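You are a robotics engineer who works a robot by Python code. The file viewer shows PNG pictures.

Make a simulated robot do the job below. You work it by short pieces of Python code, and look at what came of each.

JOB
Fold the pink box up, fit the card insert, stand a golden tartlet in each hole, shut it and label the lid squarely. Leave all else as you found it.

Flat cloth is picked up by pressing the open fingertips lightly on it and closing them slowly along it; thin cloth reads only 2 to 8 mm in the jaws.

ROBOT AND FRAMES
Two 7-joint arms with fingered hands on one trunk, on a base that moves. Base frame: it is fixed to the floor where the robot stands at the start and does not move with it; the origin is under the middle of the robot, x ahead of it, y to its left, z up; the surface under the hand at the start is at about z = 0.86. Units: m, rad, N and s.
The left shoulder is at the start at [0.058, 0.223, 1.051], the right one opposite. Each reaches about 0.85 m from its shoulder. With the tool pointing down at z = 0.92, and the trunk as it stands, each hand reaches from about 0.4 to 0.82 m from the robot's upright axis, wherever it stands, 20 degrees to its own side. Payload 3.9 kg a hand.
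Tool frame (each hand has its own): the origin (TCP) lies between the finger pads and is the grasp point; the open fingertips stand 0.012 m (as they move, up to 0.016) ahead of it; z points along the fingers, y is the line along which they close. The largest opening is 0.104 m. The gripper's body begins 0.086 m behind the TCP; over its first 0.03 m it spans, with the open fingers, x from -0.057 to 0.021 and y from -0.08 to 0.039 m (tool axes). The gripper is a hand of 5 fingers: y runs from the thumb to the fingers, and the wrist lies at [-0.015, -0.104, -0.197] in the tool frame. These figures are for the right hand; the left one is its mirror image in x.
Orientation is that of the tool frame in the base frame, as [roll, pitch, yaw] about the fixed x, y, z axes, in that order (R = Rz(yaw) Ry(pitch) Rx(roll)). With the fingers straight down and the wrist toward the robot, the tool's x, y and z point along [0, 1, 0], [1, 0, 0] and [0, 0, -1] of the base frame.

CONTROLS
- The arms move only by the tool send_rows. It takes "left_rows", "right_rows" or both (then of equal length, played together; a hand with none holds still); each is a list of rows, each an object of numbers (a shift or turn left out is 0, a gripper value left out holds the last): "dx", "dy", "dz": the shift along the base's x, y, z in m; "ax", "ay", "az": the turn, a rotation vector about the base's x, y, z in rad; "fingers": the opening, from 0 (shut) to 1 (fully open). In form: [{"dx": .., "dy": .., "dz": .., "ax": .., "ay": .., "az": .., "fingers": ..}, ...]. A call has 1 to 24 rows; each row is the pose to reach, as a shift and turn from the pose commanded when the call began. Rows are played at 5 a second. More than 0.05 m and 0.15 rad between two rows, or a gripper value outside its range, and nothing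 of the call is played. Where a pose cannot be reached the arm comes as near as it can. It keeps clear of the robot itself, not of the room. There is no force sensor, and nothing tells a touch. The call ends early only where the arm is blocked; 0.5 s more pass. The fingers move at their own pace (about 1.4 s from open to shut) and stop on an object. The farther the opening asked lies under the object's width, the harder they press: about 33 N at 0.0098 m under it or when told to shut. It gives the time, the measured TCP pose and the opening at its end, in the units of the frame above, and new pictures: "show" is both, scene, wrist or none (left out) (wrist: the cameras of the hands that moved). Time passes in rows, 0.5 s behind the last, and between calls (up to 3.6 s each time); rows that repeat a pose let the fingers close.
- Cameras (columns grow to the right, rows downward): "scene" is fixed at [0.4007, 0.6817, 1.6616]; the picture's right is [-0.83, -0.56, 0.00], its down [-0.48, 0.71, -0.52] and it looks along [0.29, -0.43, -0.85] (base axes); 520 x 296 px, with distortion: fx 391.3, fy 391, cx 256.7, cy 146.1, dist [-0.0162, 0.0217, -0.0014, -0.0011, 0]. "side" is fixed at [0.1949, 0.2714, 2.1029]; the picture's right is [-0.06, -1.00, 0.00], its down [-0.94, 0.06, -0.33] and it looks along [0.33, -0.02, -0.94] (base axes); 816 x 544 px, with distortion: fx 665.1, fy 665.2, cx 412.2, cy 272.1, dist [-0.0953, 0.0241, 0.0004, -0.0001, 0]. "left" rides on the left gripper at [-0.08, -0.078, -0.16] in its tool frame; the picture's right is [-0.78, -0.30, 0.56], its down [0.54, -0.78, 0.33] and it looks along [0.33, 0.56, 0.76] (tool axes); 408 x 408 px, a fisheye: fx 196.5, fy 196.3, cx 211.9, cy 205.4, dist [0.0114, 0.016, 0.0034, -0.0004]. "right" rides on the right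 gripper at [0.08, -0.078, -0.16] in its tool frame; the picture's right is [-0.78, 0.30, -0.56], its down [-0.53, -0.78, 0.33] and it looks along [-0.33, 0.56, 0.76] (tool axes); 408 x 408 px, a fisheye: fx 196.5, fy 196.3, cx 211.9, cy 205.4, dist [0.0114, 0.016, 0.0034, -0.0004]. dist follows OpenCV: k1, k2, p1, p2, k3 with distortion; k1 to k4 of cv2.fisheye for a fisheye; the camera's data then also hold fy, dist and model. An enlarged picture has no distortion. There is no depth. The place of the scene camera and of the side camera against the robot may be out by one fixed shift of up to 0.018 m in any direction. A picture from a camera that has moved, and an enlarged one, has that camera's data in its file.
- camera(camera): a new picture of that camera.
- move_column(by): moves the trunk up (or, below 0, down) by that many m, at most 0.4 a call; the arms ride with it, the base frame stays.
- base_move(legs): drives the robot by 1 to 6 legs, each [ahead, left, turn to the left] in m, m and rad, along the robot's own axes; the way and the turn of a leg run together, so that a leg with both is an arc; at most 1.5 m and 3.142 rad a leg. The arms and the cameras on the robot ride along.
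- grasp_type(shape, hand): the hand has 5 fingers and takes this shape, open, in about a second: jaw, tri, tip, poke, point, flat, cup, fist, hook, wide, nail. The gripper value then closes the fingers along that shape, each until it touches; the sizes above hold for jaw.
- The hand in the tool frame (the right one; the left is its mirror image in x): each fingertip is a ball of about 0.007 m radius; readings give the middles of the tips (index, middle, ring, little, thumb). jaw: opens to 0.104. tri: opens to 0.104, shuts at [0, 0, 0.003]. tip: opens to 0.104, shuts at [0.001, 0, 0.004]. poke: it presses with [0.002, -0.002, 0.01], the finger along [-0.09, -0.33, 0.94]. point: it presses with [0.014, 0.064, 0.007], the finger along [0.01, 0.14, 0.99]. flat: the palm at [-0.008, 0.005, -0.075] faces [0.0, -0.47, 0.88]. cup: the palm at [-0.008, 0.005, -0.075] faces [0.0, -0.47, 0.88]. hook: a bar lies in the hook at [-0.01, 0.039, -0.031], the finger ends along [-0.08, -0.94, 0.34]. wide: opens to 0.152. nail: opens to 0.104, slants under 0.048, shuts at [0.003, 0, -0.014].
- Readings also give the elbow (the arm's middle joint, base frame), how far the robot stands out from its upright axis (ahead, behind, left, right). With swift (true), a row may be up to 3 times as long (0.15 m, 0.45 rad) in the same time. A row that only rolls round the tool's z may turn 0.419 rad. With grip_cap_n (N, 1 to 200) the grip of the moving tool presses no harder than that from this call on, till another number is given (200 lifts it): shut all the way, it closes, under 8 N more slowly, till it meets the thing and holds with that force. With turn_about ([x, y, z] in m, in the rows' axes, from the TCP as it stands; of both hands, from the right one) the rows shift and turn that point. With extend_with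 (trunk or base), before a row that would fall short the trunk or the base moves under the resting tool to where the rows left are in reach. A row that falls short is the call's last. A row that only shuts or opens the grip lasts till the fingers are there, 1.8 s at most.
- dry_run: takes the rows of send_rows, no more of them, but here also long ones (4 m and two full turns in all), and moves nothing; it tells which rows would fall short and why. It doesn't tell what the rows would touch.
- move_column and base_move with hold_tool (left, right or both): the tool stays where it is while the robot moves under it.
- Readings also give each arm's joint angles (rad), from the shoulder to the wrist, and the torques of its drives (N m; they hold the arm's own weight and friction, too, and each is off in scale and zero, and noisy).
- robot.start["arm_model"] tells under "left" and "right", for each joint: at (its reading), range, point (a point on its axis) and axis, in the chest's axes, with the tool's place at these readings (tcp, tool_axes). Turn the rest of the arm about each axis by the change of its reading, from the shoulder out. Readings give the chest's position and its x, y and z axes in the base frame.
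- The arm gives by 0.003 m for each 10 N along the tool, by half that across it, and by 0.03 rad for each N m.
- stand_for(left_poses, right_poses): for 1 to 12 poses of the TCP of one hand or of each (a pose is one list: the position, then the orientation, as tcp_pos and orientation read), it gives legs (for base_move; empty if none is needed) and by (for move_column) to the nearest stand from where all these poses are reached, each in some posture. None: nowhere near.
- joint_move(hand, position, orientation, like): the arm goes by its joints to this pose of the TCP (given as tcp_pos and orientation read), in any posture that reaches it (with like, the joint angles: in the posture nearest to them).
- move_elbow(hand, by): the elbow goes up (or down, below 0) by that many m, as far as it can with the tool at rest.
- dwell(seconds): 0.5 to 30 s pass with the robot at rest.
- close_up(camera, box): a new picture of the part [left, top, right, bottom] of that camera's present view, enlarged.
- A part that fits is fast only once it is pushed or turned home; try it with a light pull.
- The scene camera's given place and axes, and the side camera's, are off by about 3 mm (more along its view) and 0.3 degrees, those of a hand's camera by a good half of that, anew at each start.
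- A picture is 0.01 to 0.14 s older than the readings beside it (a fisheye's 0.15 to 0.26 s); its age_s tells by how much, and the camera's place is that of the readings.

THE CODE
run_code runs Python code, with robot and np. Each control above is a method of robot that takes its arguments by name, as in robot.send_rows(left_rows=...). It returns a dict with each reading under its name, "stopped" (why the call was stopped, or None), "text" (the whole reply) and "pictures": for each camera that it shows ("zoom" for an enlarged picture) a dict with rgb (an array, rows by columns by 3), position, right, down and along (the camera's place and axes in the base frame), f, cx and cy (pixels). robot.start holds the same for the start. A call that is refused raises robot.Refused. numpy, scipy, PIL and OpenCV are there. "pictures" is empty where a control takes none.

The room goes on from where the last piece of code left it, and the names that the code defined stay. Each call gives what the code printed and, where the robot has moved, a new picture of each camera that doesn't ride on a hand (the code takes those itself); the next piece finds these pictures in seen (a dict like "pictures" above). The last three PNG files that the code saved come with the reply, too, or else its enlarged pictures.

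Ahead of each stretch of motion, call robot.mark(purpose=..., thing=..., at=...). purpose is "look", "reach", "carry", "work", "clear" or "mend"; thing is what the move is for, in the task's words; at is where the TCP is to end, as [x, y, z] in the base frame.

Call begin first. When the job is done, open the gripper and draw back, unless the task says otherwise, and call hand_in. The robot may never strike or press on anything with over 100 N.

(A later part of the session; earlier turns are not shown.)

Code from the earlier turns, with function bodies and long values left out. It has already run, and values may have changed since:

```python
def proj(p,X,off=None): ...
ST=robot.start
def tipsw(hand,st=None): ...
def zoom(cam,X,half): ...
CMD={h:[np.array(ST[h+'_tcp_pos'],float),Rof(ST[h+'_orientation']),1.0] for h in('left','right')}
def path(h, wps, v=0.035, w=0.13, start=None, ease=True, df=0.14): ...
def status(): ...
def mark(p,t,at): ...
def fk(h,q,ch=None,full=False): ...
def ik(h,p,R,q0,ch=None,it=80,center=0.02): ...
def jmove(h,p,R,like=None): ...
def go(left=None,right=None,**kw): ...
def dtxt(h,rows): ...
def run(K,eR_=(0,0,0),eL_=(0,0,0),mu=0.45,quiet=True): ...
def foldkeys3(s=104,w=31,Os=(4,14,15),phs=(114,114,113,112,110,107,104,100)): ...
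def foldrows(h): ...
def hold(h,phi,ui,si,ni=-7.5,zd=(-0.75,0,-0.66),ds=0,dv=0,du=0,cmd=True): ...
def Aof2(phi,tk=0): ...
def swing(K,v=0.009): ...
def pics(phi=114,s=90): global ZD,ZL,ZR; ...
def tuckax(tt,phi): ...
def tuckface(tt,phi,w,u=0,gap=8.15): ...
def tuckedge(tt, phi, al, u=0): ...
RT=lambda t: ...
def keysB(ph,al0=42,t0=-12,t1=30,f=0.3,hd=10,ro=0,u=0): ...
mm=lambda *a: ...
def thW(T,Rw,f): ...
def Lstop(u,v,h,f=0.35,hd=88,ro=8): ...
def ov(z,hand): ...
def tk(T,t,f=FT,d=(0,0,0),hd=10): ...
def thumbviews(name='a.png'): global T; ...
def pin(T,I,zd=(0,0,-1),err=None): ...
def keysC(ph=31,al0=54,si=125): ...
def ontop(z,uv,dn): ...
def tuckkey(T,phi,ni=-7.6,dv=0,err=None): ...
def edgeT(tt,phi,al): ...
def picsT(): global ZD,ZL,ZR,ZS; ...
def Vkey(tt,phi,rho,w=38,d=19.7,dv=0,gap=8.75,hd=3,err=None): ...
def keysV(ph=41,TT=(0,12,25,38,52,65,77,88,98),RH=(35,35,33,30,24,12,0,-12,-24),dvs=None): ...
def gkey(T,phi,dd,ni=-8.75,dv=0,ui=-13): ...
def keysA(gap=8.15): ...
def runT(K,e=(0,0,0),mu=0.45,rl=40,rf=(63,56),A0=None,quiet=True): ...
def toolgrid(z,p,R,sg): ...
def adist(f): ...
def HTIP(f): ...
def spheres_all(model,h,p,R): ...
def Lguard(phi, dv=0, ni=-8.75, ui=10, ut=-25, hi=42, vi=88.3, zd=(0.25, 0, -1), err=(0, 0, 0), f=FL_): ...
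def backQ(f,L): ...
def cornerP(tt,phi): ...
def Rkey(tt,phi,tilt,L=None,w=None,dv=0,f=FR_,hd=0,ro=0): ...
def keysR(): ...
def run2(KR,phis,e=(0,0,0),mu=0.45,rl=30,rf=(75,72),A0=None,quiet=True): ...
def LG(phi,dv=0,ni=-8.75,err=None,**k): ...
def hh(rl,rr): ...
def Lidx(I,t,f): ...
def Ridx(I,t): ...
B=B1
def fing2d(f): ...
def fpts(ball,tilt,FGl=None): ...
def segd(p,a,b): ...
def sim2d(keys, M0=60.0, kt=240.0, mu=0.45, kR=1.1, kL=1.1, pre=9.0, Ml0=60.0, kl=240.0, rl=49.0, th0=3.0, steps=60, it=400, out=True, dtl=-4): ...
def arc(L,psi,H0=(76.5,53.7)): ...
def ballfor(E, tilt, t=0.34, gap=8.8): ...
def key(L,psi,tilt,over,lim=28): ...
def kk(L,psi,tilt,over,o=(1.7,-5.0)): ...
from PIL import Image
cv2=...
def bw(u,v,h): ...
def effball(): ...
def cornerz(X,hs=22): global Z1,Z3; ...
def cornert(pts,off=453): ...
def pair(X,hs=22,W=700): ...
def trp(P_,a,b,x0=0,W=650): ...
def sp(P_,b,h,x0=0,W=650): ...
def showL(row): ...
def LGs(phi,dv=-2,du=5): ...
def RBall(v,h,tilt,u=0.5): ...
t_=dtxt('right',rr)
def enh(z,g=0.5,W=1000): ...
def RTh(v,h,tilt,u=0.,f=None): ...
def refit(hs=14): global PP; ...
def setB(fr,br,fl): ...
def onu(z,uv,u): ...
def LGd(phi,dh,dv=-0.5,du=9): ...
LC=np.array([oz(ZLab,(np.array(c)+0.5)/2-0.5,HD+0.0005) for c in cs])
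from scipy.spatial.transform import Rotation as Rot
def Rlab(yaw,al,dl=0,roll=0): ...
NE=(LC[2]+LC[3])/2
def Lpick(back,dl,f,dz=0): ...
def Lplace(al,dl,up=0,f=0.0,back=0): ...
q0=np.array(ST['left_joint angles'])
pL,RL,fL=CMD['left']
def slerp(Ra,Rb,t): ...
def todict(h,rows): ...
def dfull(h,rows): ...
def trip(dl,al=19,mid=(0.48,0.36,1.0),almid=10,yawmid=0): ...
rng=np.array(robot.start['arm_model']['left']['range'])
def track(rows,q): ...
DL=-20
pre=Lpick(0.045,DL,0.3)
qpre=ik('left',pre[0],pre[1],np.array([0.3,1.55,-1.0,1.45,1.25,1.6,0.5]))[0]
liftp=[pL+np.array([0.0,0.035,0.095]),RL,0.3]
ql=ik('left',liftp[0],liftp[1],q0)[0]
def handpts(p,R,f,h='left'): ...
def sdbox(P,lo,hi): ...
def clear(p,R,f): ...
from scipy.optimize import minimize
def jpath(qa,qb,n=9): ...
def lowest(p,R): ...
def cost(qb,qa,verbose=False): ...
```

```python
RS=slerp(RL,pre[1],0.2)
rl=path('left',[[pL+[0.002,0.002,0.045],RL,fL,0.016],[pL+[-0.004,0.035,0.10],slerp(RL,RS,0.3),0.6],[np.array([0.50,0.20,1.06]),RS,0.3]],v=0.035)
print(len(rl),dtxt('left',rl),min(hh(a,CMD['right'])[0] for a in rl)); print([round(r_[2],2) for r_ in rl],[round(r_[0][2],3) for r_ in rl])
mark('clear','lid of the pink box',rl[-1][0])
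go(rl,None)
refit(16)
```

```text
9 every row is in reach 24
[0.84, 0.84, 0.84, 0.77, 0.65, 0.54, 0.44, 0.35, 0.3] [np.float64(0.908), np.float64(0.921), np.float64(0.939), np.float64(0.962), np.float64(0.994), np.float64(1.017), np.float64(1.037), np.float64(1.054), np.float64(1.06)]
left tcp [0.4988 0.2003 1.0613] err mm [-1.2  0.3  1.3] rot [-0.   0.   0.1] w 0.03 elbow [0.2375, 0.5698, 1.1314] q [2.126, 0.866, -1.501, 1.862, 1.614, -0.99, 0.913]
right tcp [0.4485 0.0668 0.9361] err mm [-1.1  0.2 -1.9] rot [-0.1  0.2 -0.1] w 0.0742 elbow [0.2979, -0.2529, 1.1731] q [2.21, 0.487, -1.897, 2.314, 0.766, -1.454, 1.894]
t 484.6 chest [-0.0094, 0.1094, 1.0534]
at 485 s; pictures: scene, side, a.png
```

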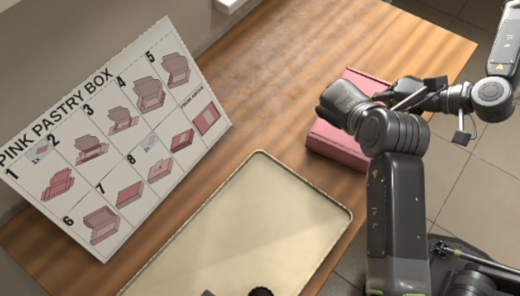

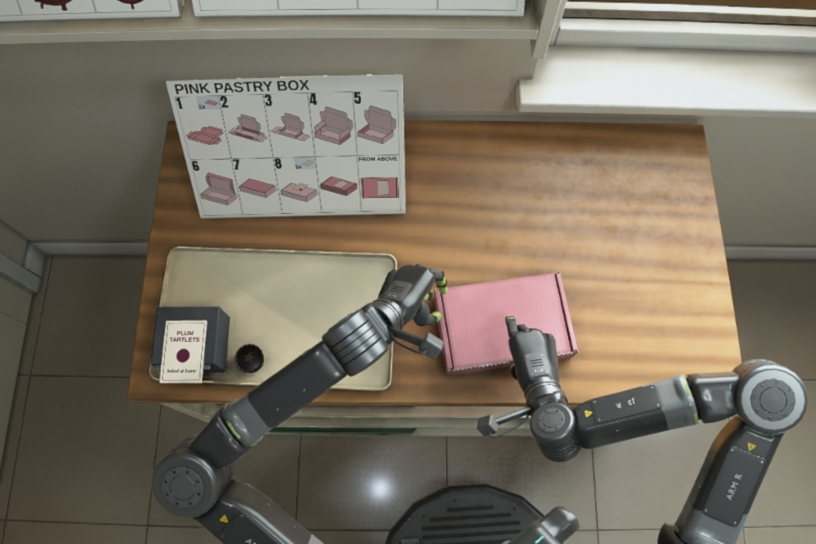

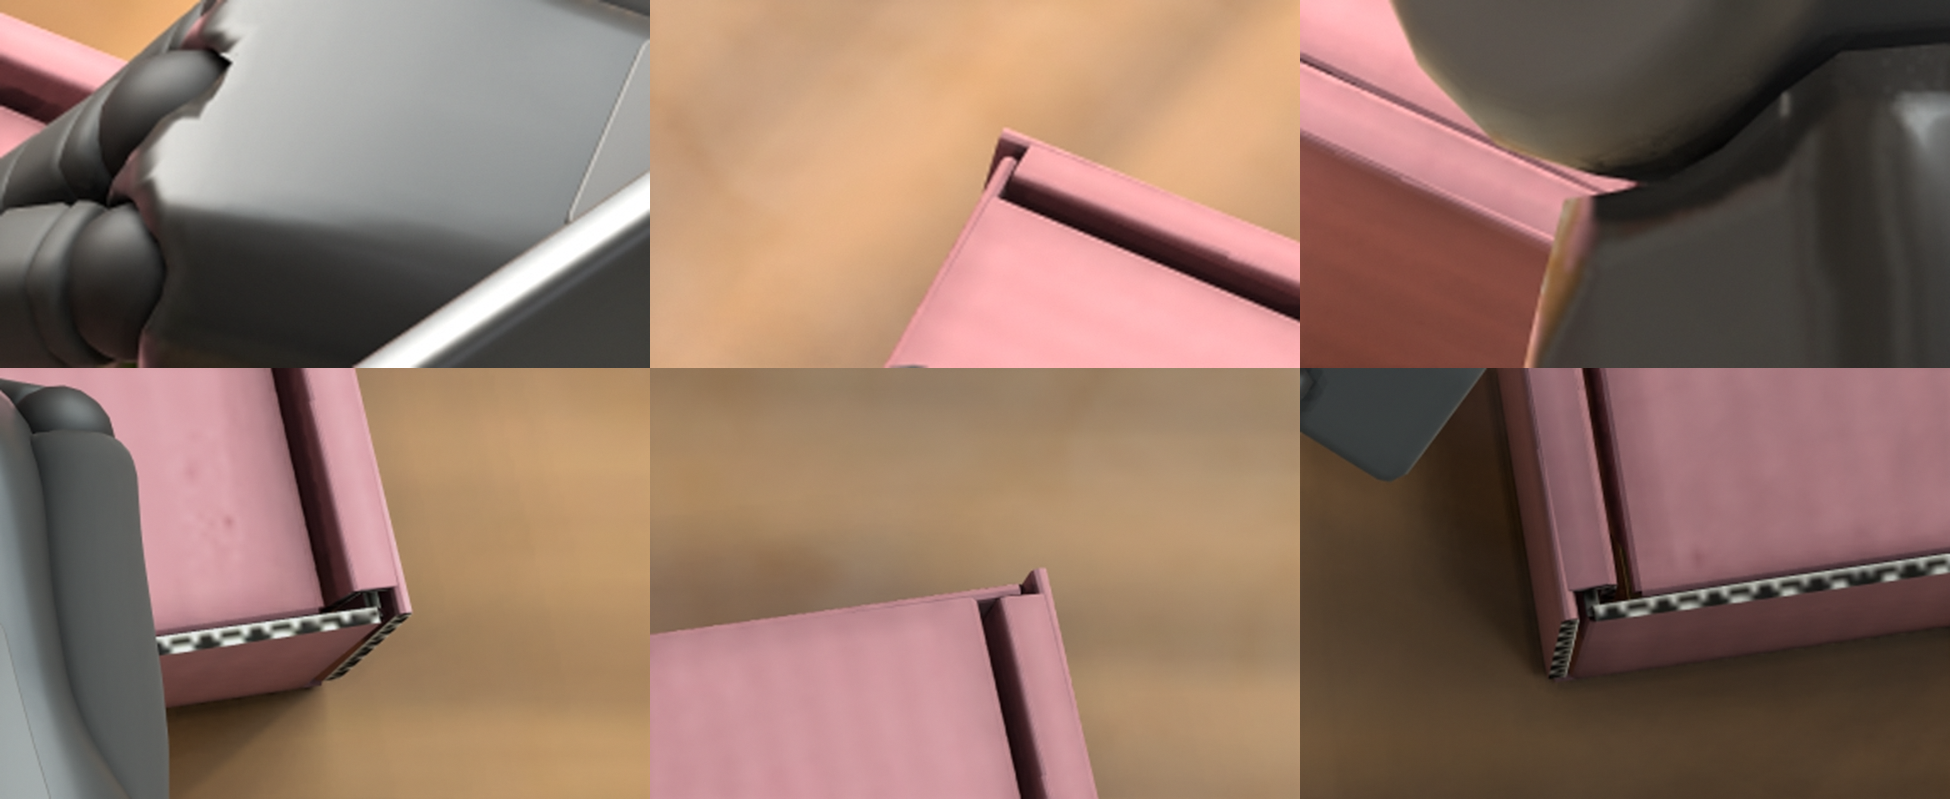

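```python
setB((411,612),(1045,568),(1561,620))
qa=np.array(ST['left_joint angles'])
r_=minimize(cost,np.array([1.42,2.04,-1.68,1.88,1.02,1.0,0.59]),args=(qa,),method='BFGS'); qE=r_.x
print(np.round(qa,2),np.round(qE,2),round(r_.fun,2))
for p,R in jpath(qa,qE,7): print('  ',np.round(p,3),np.round(R[:,2],2),{k:v[0] for k,v in clear(p,R,0.3).items()})
pE,RE=fk('left',qE); print(fk('left',qE,full=True)[2].round(2))
rows=path('left',[[pre[0]+[-0.008,-0.008,0.015],pre[1],0.3],pre],start=[pE,RE,0.3])
for t,r_ in zip(track(rows,qE),rows): print(np.round(t[0],2),{k:v[0] for k,v in clear(*r_).items()})
```

```text
[[ 120.9  -78.9   53.6]
 [ 121.    79.2   53.6]
 [-121.1  -78.8   53.6]]
[-0.0543  0.2429 53.6   ] -0.02827591408081555
[0.5012 0.0702 0.86  ] 4.970796612862532
[ 2.13  0.87 -1.5   1.86  1.61 -0.99  0.91] [ 1.59  2.03 -1.76  1.85  0.94  0.97  0.65] 0.3
   [0.498 0.197 1.064] [ 0.02 -0.43 -0.9 ] {'table': 191, 'tray': 174, 'disp': 344, 'box': 135, 'sheet': 198}
   [0.549 0.264 1.063] [ 0.24 -0.57 -0.79] {'table': 185, 'tray': 157, 'disp': 254, 'box': 147, 'sheet': 156}
   [0.574 0.349 1.058] [ 0.46 -0.61 -0.65] {'table': 176, 'tray': 148, 'disp': 168, 'box': 190, 'sheet': 136}
   [0.565 0.439 1.05 ] [ 0.65 -0.56 -0.51] {'table': 160, 'tray': 135, 'disp': 101, 'box': 258, 'sheet': 151}
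   [0.524 0.519 1.041] [ 0.79 -0.48 -0.38] {'table': 126, 'tray': 112, 'disp': 73, 'box': 331, 'sheet': 195}
   [0.457 0.579 1.034] [ 0.87 -0.4  -0.27] {'table': 131, 'tray': 109, 'disp': 60, 'box': 393, 'sheet': 266}
   [0.37  0.614 1.032] [ 0.92 -0.35 -0.18] {'table': 137, 'tray': 121, 'disp': 89, 'box': 436, 'sheet': 356}
[[ 0.03  0.26  1.05]
 [ 0.03  0.33  1.05]
 [-0.01  0.42  1.05]
 [-0.1   0.63  1.06]
 [-0.01  0.67  1.03]
 [ 0.18  0.7   0.96]
 [ 0.22  0.69  0.99]]
[ 1.21  1.99 -1.61  1.81  1.12  1.19  0.52] {'table': 125, 'tray': 111, 'disp': 81, 'box': 439, 'sheet': 359}
[ 1.03  1.91 -1.59  1.71  1.19  1.39  0.47] {'table': 101, 'tray': 91, 'disp': 68, 'box': 448, 'sheet': 363}
[ 0.86  1.82 -1.54  1.61  1.25  1.56  0.45] {'table': 79, 'tray': 73, 'disp': 61, 'box': 457, 'sheet': 365}
[ 0.66  1.73 -1.43  1.49  1.3   1.69  0.45] {'table': 58, 'tray': 57, 'disp': 59, 'box': 468, 'sheet': 365}
[ 0.53  1.69 -1.31  1.43  1.31  1.7   0.47] {'table': 45, 'tray': 45, 'disp': 52, 'box': 472, 'sheet': 358}
at 485 s; pictures: none, as the robot has not moved
```

```python
mark('reach','label',pre[0])
jmove('left',pE,RE,like=[float(x) for x in qE])
print(status())
rows=path('left',[[pre[0]+[-0.008,-0.008,0.015],pre[1],0.3],pre],v=0.028)
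t_=dtxt('left',rows); print(len(rows),t_)
if 'every' in t_ and ST['left_joint angles'][5]>0:
    go(rows,None)
```

```text
Traceback (most recent call last):
  File "code274", line 3, in <module>
    jmove('left',pE,RE,like=[float(x) for x in qE])
    ~~~~~^^^^^^^^^^^^^^^^^^^^^^^^^^^^^^^^^^^^^^^^^^
  File "code18", line 5, in jmove
    r=upd(robot.joint_move(**a)); CMD[h][0]=np.array(p,float); CMD[h][1]=R
          ~~~~~~~~~~~~~~~~^^^^^
Refused: it found no way there; nothing moved
at 485 s; pictures: scene, side
```

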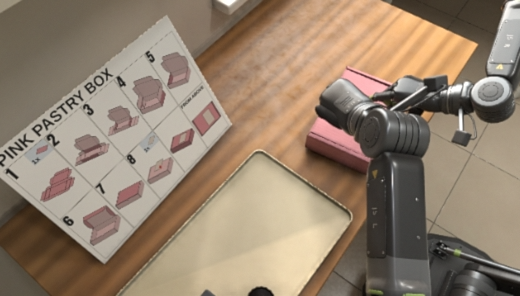

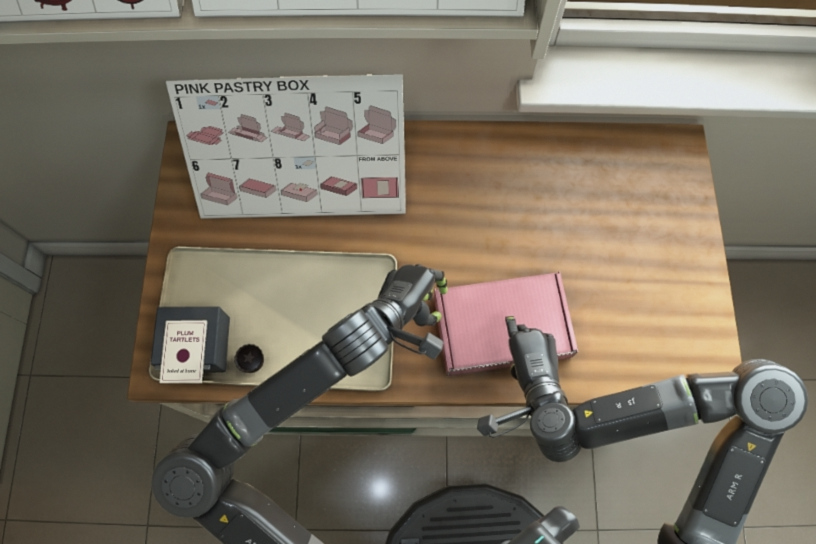

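```python
zl=zoom('left',NE,60); zd=zoom('side',NE+[-0.01,0,0],62)
def dw(im,z,P,col,W):
    s=W/z['rgb'].shape[1]; uv=[(np.array(proj(z,p)).ravel()[:2]+0.5)*s for p in P]
    for a,b in zip(uv[:-1],uv[1:]): cv2.line(im,tuple(int(x) for x in a),tuple(int(x) for x in b),col,1)
ia=enh(zl,0.6,1224); ja=ia.copy(); dw(ja,zl,list(LC)+[LC[0]],(0,255,255),1224)
Image.fromarray(ja).save('a.png')
ib=enh(zd,0.8,1400); dw(ib,zd,list(LC)+[LC[0]],(0,255,255),1400); Image.fromarray(ib).save('b.png')
print(tipsw('left'), ST['left_fingertips'])
```

```text
[[0.5132 0.1939 1.0628]
 [0.4972 0.2297 1.1012]
 [0.499  0.2479 1.1006]
 [0.5026 0.2602 1.1021]
 [0.4813 0.2051 1.0569]] [[-0.0013, 0.0157, 0.0017], [0.0087, -0.0037, -0.0487], [0.0251, -0.0075, -0.0559], [0.0362, -0.0074, -0.0625], [0.0, -0.0186, 0.0016]]
at 485 s; pictures: a.png, b.png
```

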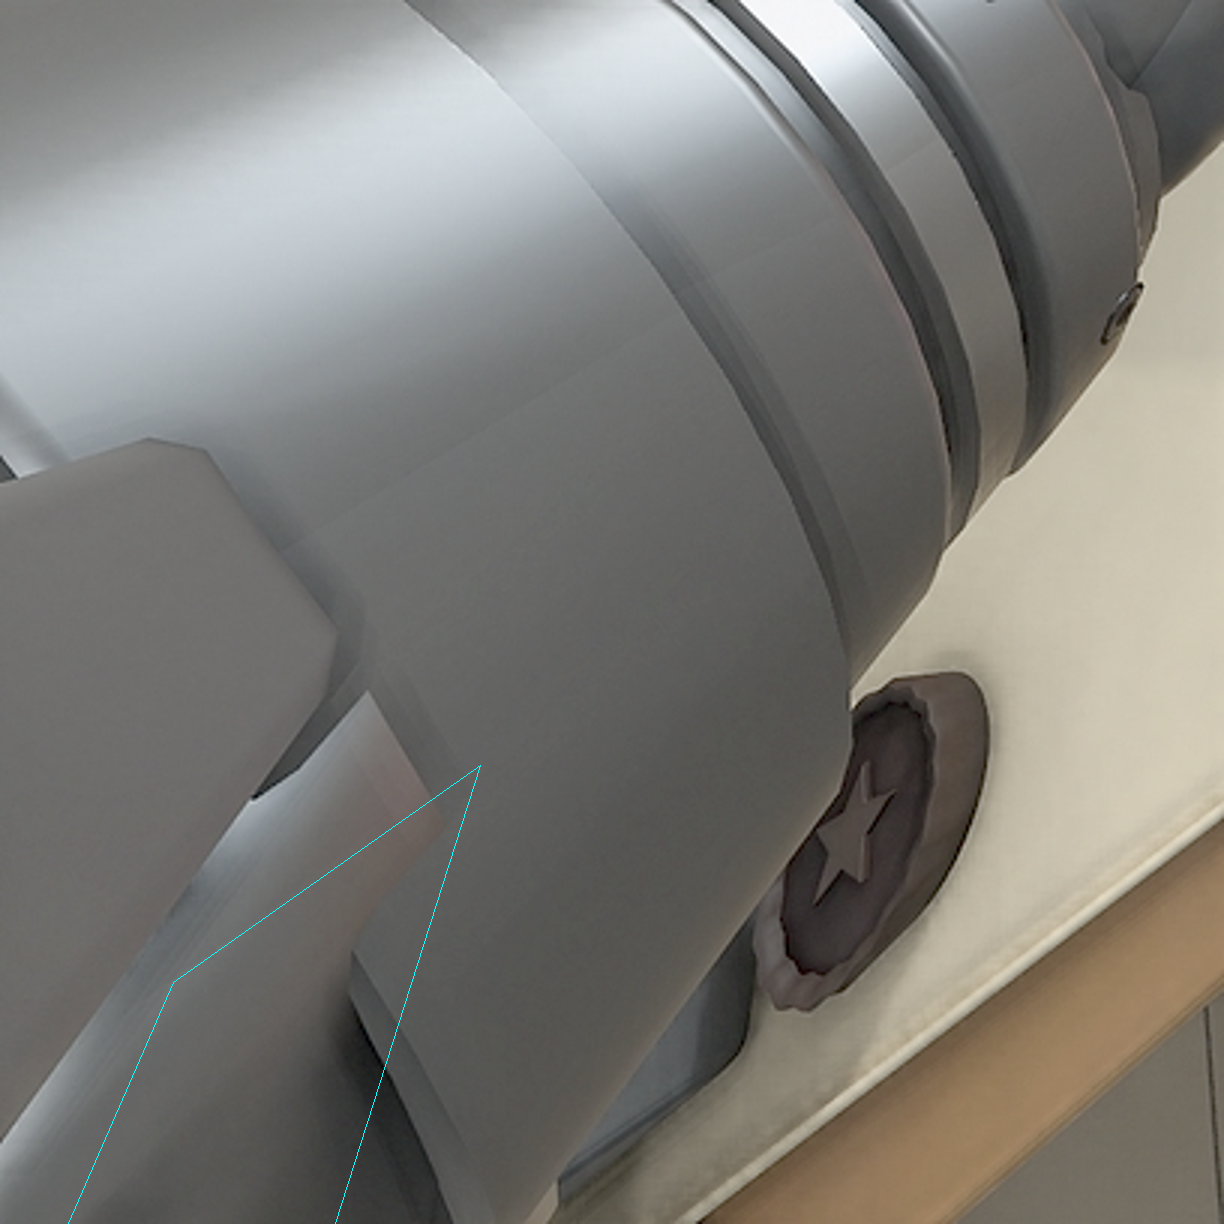

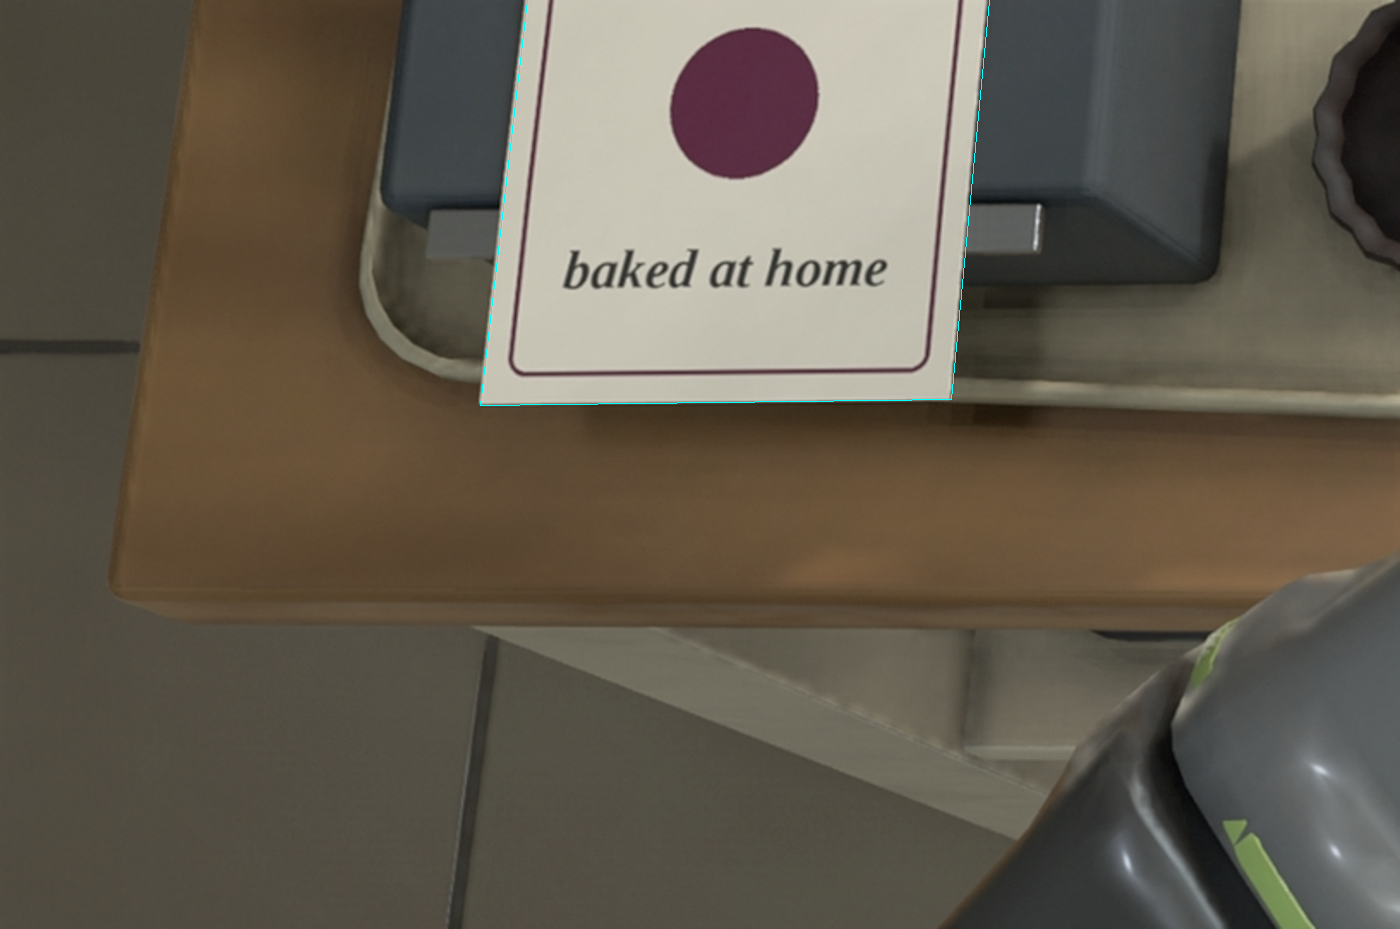

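```python
def tail(dl=DL,mid=(0.47,0.36,1.0),ym=-15,am=15):
    return [[pre[0]+[-0.008,-0.008,0.015],pre[1],0.3],Lpick(0,dl,0.3),Lpick(0.04,dl,0,0.05),[np.array(mid),Rlab(ym,am,dl)[0],0],Lplace(19,dl,30),Lplace(19,dl),Lplace(19,dl,0,0.05,30)]
off=CMD['left'][0]-fk('left',qa)[0]
for n in (5,9,15):
    J=[[p+off,R,0.3] for p,R in jpath(qa,qE,n+1)[1:]]
    for ym,am in ((0,10),(-15,15),(-20,22)):
        print(n,ym,dfull('left',J+tail(ym=ym,am=am))[:200].replace('\n',' '))
print('direct')
for ym,am in ((0,10),(-15,15),(-20,22)):
    print(ym,dfull('left',[[np.array([0.43,0.48,1.04]),slerp(CMD['left'][1],pre[1],0.6),0.3]]+tail(ym=ym,am=am))[:200].replace('\n',' '))
```

```text
5 0 every row is in reach left fingertips at the last pose, as now bent (base frame): [[0.432, 0.044, 0.965], [0.383, 0.066, 0.961], [0.378, 0.084, 0.959], [0.374, 0.096, 0.959], [0.422, 0.044, 0.933]]
5 -15 every row is in reach left fingertips at the last pose, as now bent (base frame): [[0.432, 0.044, 0.965], [0.383, 0.066, 0.961], [0.378, 0.084, 0.959], [0.374, 0.096, 0.959], [0.422, 0.044, 0.933]]
5 -20 every row is in reach left fingertips at the last pose, as now bent (base frame): [[0.432, 0.044, 0.965], [0.383, 0.066, 0.961], [0.378, 0.084, 0.959], [0.374, 0.096, 0.959], [0.422, 0.044, 0.933]]
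9 0 every row is in reach left fingertips at the last pose, as now bent (base frame): [[0.432, 0.044, 0.965], [0.383, 0.066, 0.961], [0.378, 0.084, 0.959], [0.374, 0.096, 0.959], [0.422, 0.044, 0.933]]
9 -15 every row is in reach left fingertips at the last pose, as now bent (base frame): [[0.432, 0.044, 0.965], [0.383, 0.066, 0.961], [0.378, 0.084, 0.959], [0.374, 0.096, 0.959], [0.422, 0.044, 0.933]]
9 -20 every row is in reach left fingertips at the last pose, as now bent (base frame): [[0.432, 0.044, 0.965], [0.383, 0.066, 0.961], [0.378, 0.084, 0.959], [0.374, 0.096, 0.959], [0.422, 0.044, 0.933]]
15 0 every row is in reach left fingertips at the last pose, as now bent (base frame): [[0.432, 0.044, 0.965], [0.383, 0.066, 0.961], [0.378, 0.084, 0.959], [0.374, 0.096, 0.959], [0.422, 0.044, 0.933]]
15 -15 every row is in reach left fingertips at the last pose, as now bent (base frame): [[0.432, 0.044, 0.965], [0.383, 0.066, 0.961], [0.378, 0.084, 0.959], [0.374, 0.096, 0.959], [0.422, 0.044, 0.933]]
15 -20 every row is in reach left fingertips at the last pose, as now bent (base frame): [[0.432, 0.044, 0.965], [0.383, 0.066, 0.961], [0.378, 0.084, 0.959], [0.374, 0.096, 0.959], [0.422, 0.044, 0.933]]
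direct
0 every row is in reach left fingertips at the last pose, as now bent (base frame): [[0.432, 0.044, 0.965], [0.383, 0.066, 0.961], [0.378, 0.084, 0.959], [0.374, 0.096, 0.959], [0.422, 0.044, 0.933]]
-15 every row is in reach left fingertips at the last pose, as now bent (base frame): [[0.432, 0.044, 0.965], [0.383, 0.066, 0.961], [0.378, 0.084, 0.959], [0.374, 0.096, 0.959], [0.422, 0.044, 0.933]]
-20 every row is in reach left fingertips at the last pose, as now bent (base frame): [[0.432, 0.044, 0.965], [0.383, 0.066, 0.961], [0.378, 0.084, 0.959], [0.374, 0.096, 0.959], [0.422, 0.044, 0.933]]
at 485 s; pictures: scene, side
```

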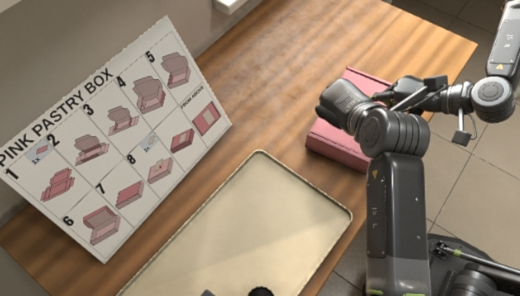

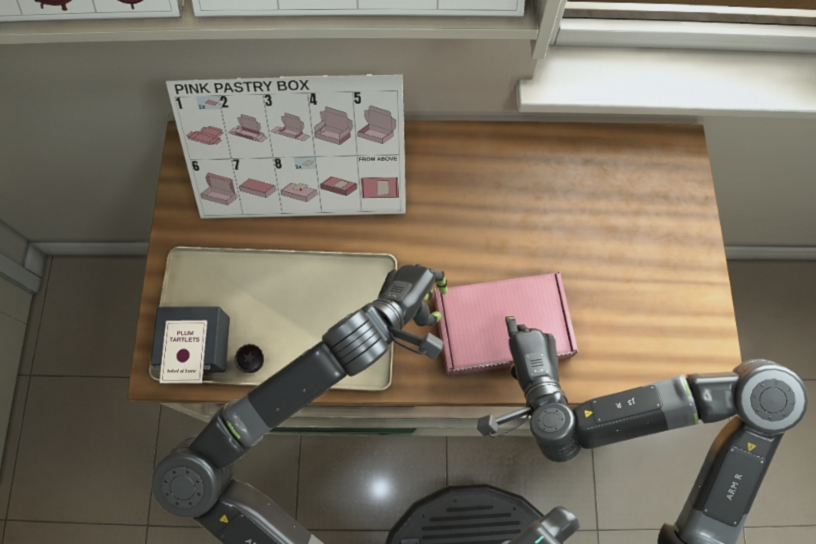

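```python
Rc=CMD['left'][1]
rows=path('left',[[np.array([0.455,0.42,1.045]),slerp(Rc,pre[1],0.52),0.3],[np.array([0.375,0.61,0.985]),slerp(Rc,pre[1],0.93),0.3],[pre[0]+[-0.006,-0.004,0.006],pre[1],0.3,0.02],pre],v=0.04)
print(len(rows),min(min(v[0] for v in clear(*r_).values()) for r_ in rows))
t_=dfull('left',rows+tail()[1:]); print(t_[:200])
if t_.startswith('every'):
    mark('reach','label',pre[0])
    go(rows,None)
```

```text
16 45
every row is in reach
left fingertips at the last pose, as now bent (base frame): [[0.432, 0.044, 0.965], [0.383, 0.066, 0.961], [0.378, 0.084, 0.959], [0.374, 0.096, 0.959], [0.422, 0.044, 0.933]]
left tcp [0.3688 0.6641 0.9388] err mm [-3.3  1.2  0.7] rot [-0.   0.3  0.1] w 0.028 elbow [0.0806, 0.4813, 0.7594] q [0.314, 0.415, 1.145, 1.457, 2.222, -1.374, -1.312]
right tcp [0.448  0.0664 0.9357] err mm [-1.6 -0.2 -2.3] rot [-0.2  0.2 -0.1] w 0.0742 elbow [0.2988, -0.2494, 1.1771] q [2.204, 0.487, -1.906, 2.311, 0.757, -1.449, 1.897]
t 490.3 chest [-0.0115, 0.1109, 1.0553]
at 490 s; pictures: scene, side
```

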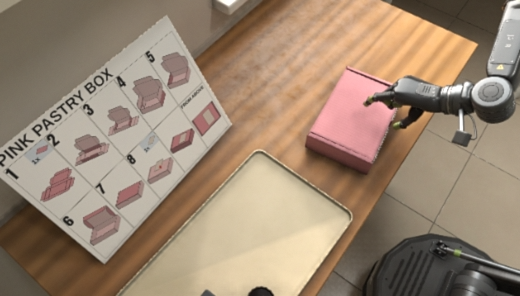

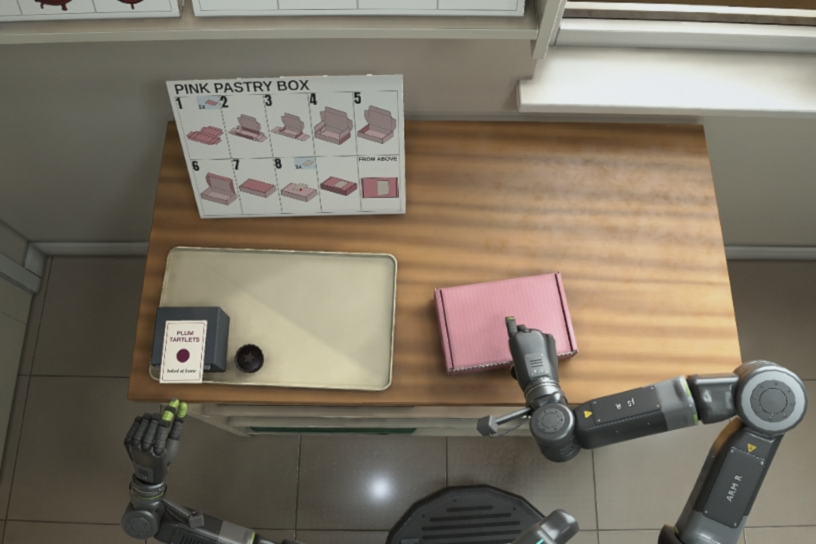

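```python
zl=zoom('left',NE+[-0.01,0,0],60); zd=zoom('side',NE+[-0.02,0,0],62)
ia=enh(zl,0.6,1224); Image.fromarray(ia).save('c.png'); ja=ia.copy(); dw(ja,zl,list(LC)+[LC[0]],(0,255,255),1224)
for P in tipsw('left')[[0,4]]:
    uv=(np.array(proj(zl,P)).ravel()[:2]+0.5)*1224/zl['rgb'].shape[1]; cv2.circle(ja,tuple(int(x) for x in uv),6,(255,0,0),2)
Image.fromarray(ja).save('a.png')
ib=enh(zd,0.8,1400); dw(ib,zd,list(LC)+[LC[0]],(0,255,255),1400)
for P in tipsw('left')[[0,4]]:
    uv=(np.array(proj(zd,P)).ravel()[:2]+0.5)*1400/zd['rgb'].shape[1]; cv2.circle(ib,tuple(int(x) for x in uv),6,(255,0,0),2)
Image.fromarray(ib).save('b.png')
print(tipsw('left'), ST['left_fingertips'],zl['position'])
```

```text
[[0.3728 0.662  0.9604]
 [0.329  0.6908 0.9343]
 [0.3274 0.7077 0.9318]
 [0.3259 0.7209 0.9314]
 [0.3709 0.6631 0.9162]] [[-0.0005, 0.0216, 0.0044], [0.0095, -0.0047, -0.047], [0.0245, -0.0072, -0.0549], [0.0361, -0.0076, -0.0613], [-0.0001, -0.0226, 0.0024]] [0.1885 0.6511 0.8626]
at 490 s; pictures: c.png, a.png, b.png
```

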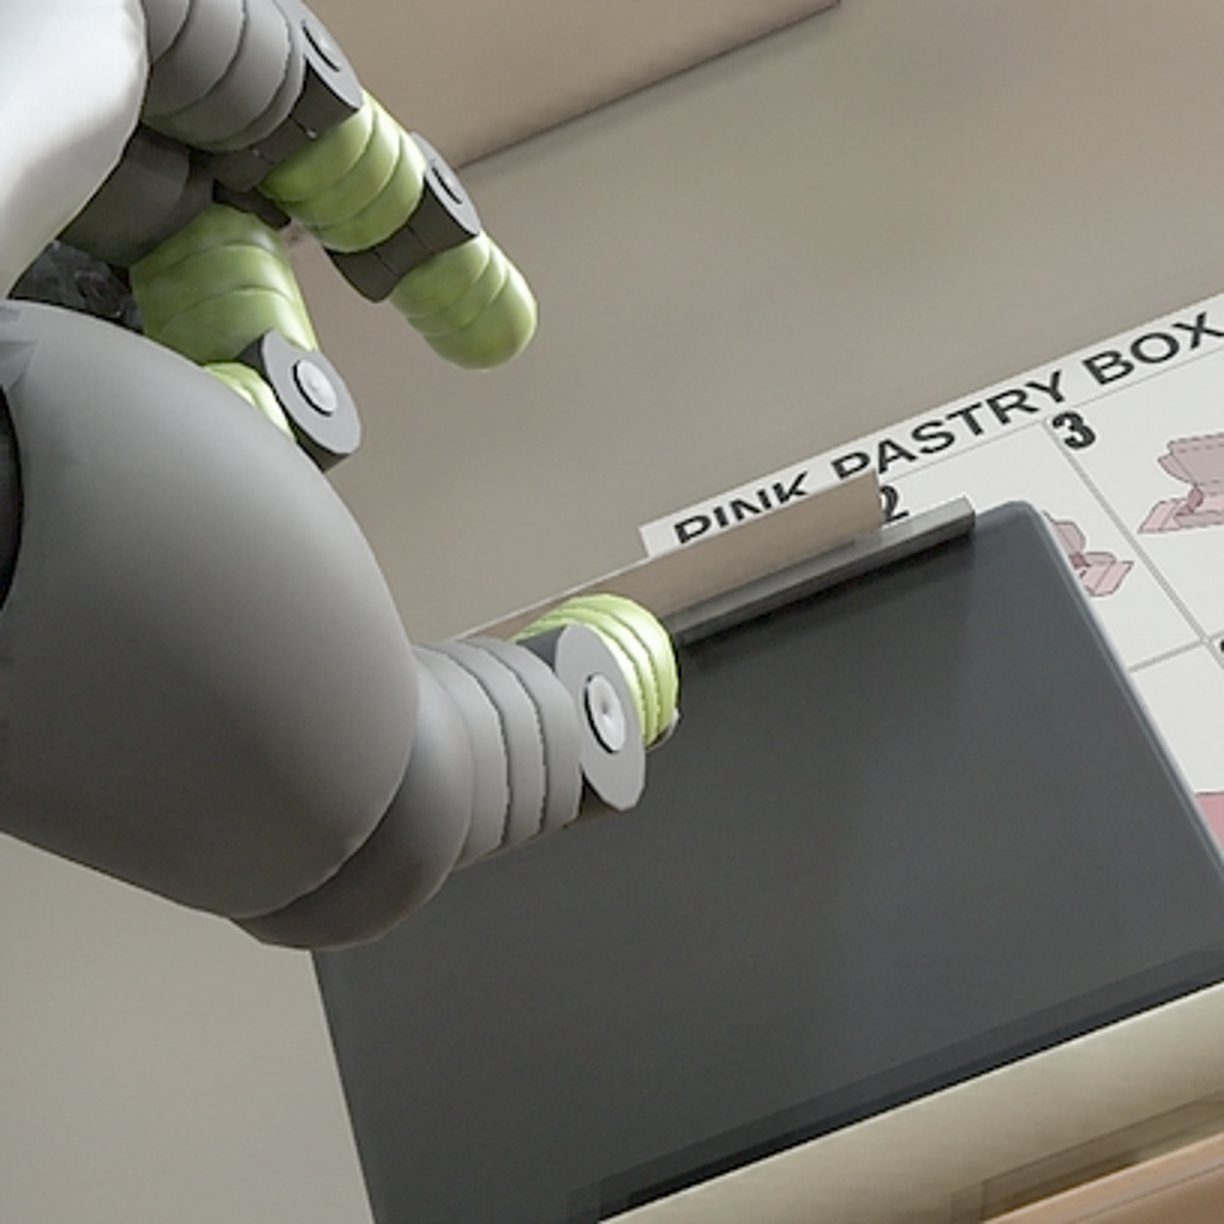

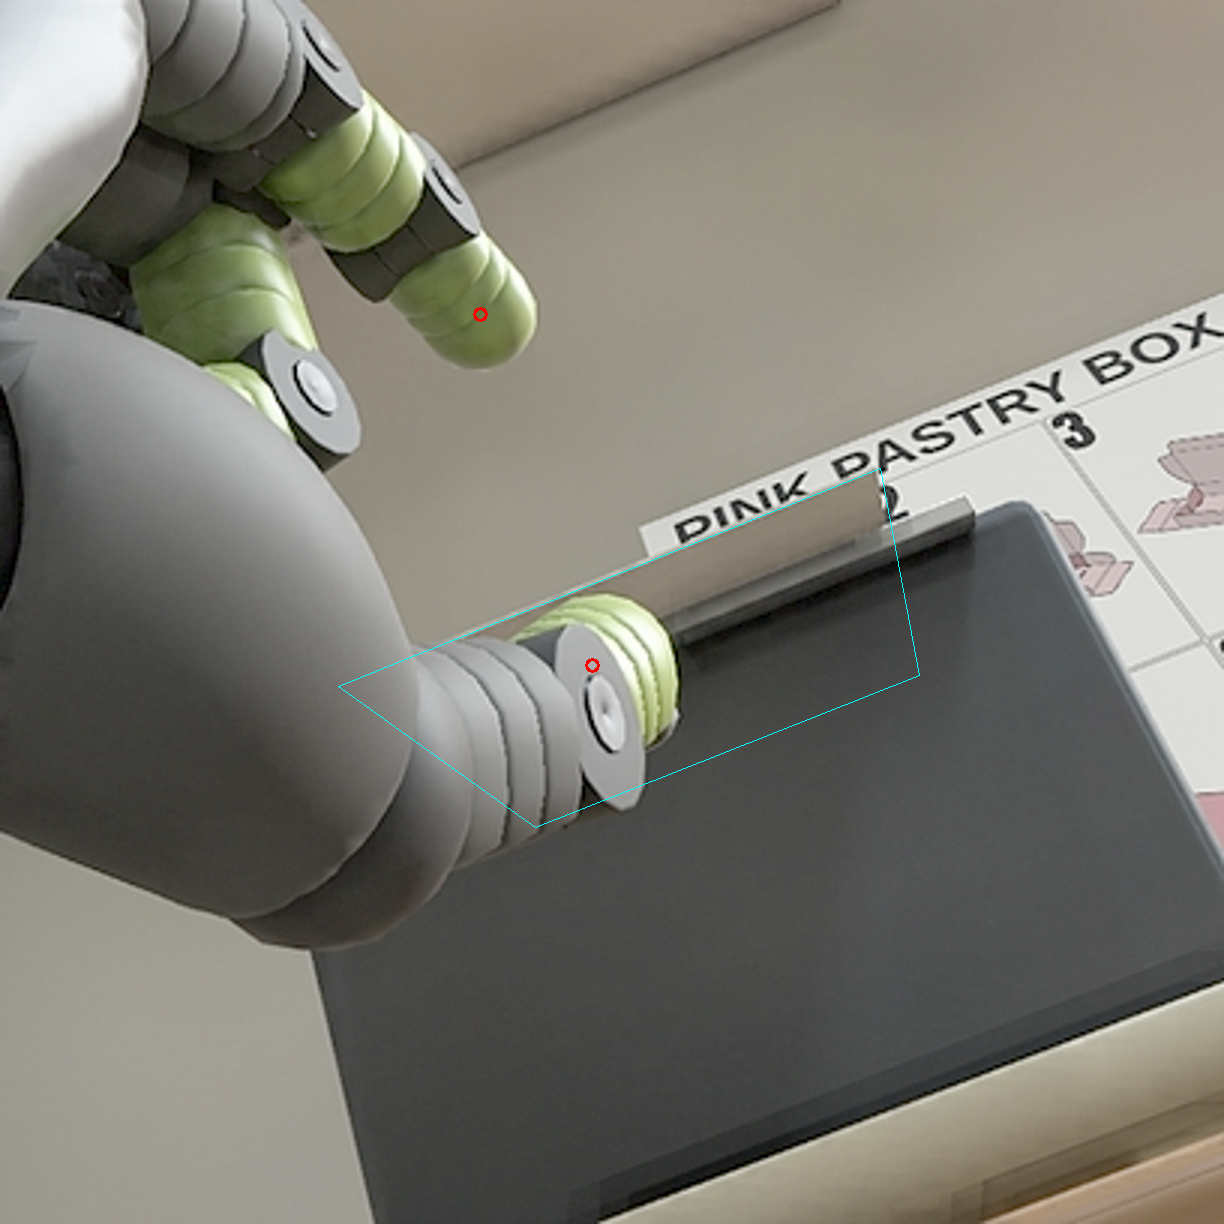

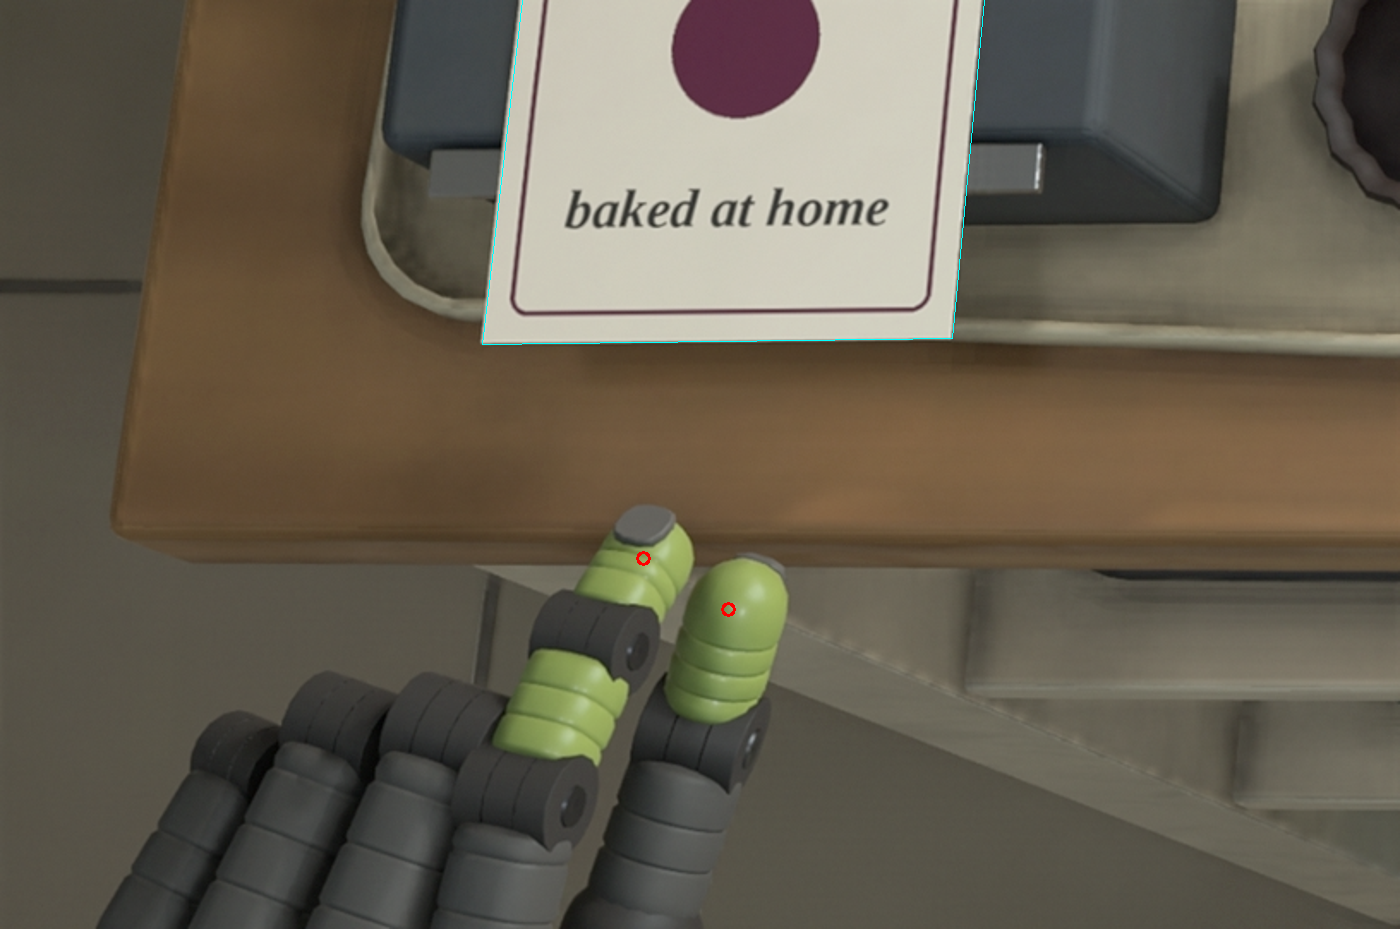

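```python
EL=np.array([0.0033,-0.0012,-0.0010])
def addE(r_,e=None): return [r_[0]+(EL if e is None else e),r_[1],r_[2]]
rows=[addE(Lpick(b,DL,f_)) for b,f_ in ((0.036,0.3),(0.022,0.3),(0.009,0.26),(0.002,0.2),(0,0.14))]+[addE(Lpick(0,DL,0.0))]
mark('reach','label',rows[-1][0])
go(rows,None,grip_cap_n=15)
print(tipsw('left')[[0,4]], ST['left_fingertips'][0],ST['left_fingertips'][4])
```

```text
left tcp [0.4201 0.6592 0.9391] err mm [-0.3 -0.5  2. ] rot [-0.1  0.2  0.1] w 0.0002 elbow [0.1085, 0.4874, 0.7703] q [0.421, 0.426, 1.051, 1.37, 2.166, -1.342, -1.377]
right tcp [0.448  0.0663 0.9357] err mm [-1.6 -0.3 -2.3] rot [-0.2  0.2 -0.1] w 0.0742 elbow [0.2988, -0.2494, 1.1771] q [2.204, 0.487, -1.906, 2.311, 0.757, -1.449, 1.897]
t 492.9 chest [-0.0115, 0.1108, 1.0553]
[[0.4223 0.6561 0.943 ]
 [0.4218 0.6578 0.9335]] [-0.002, 0.0039, 0.0032] [-0.0006, -0.0056, 0.0021]
at 493 s; pictures: scene, side
```

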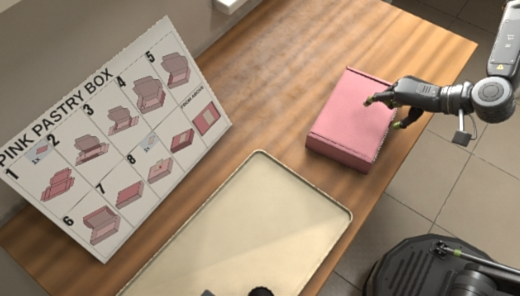

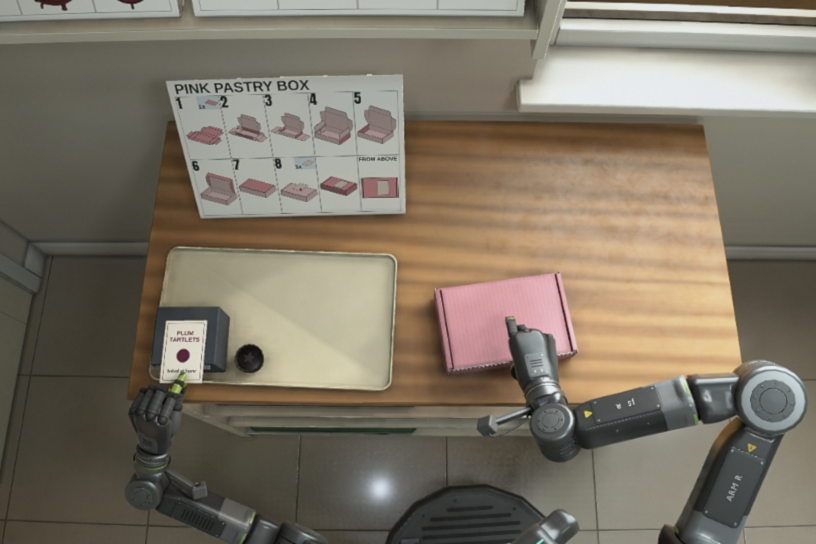

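```python
zl=zoom('left',NE+[0.005,0,0],50); zd=zoom('side',NE+[0.04,0,0],72)
ia=enh(zl,0.6,1100); dw(ia,zl,list(LC)+[LC[0]],(0,255,255),1100); Image.fromarray(ia).save('a.png')
ib=enh(zd,0.8,1400); dw(ib,zd,list(LC)+[LC[0]],(0,255,255),1400); Image.fromarray(ib).save('b.png')
```

```text
at 493 s; pictures: a.png, b.png
```

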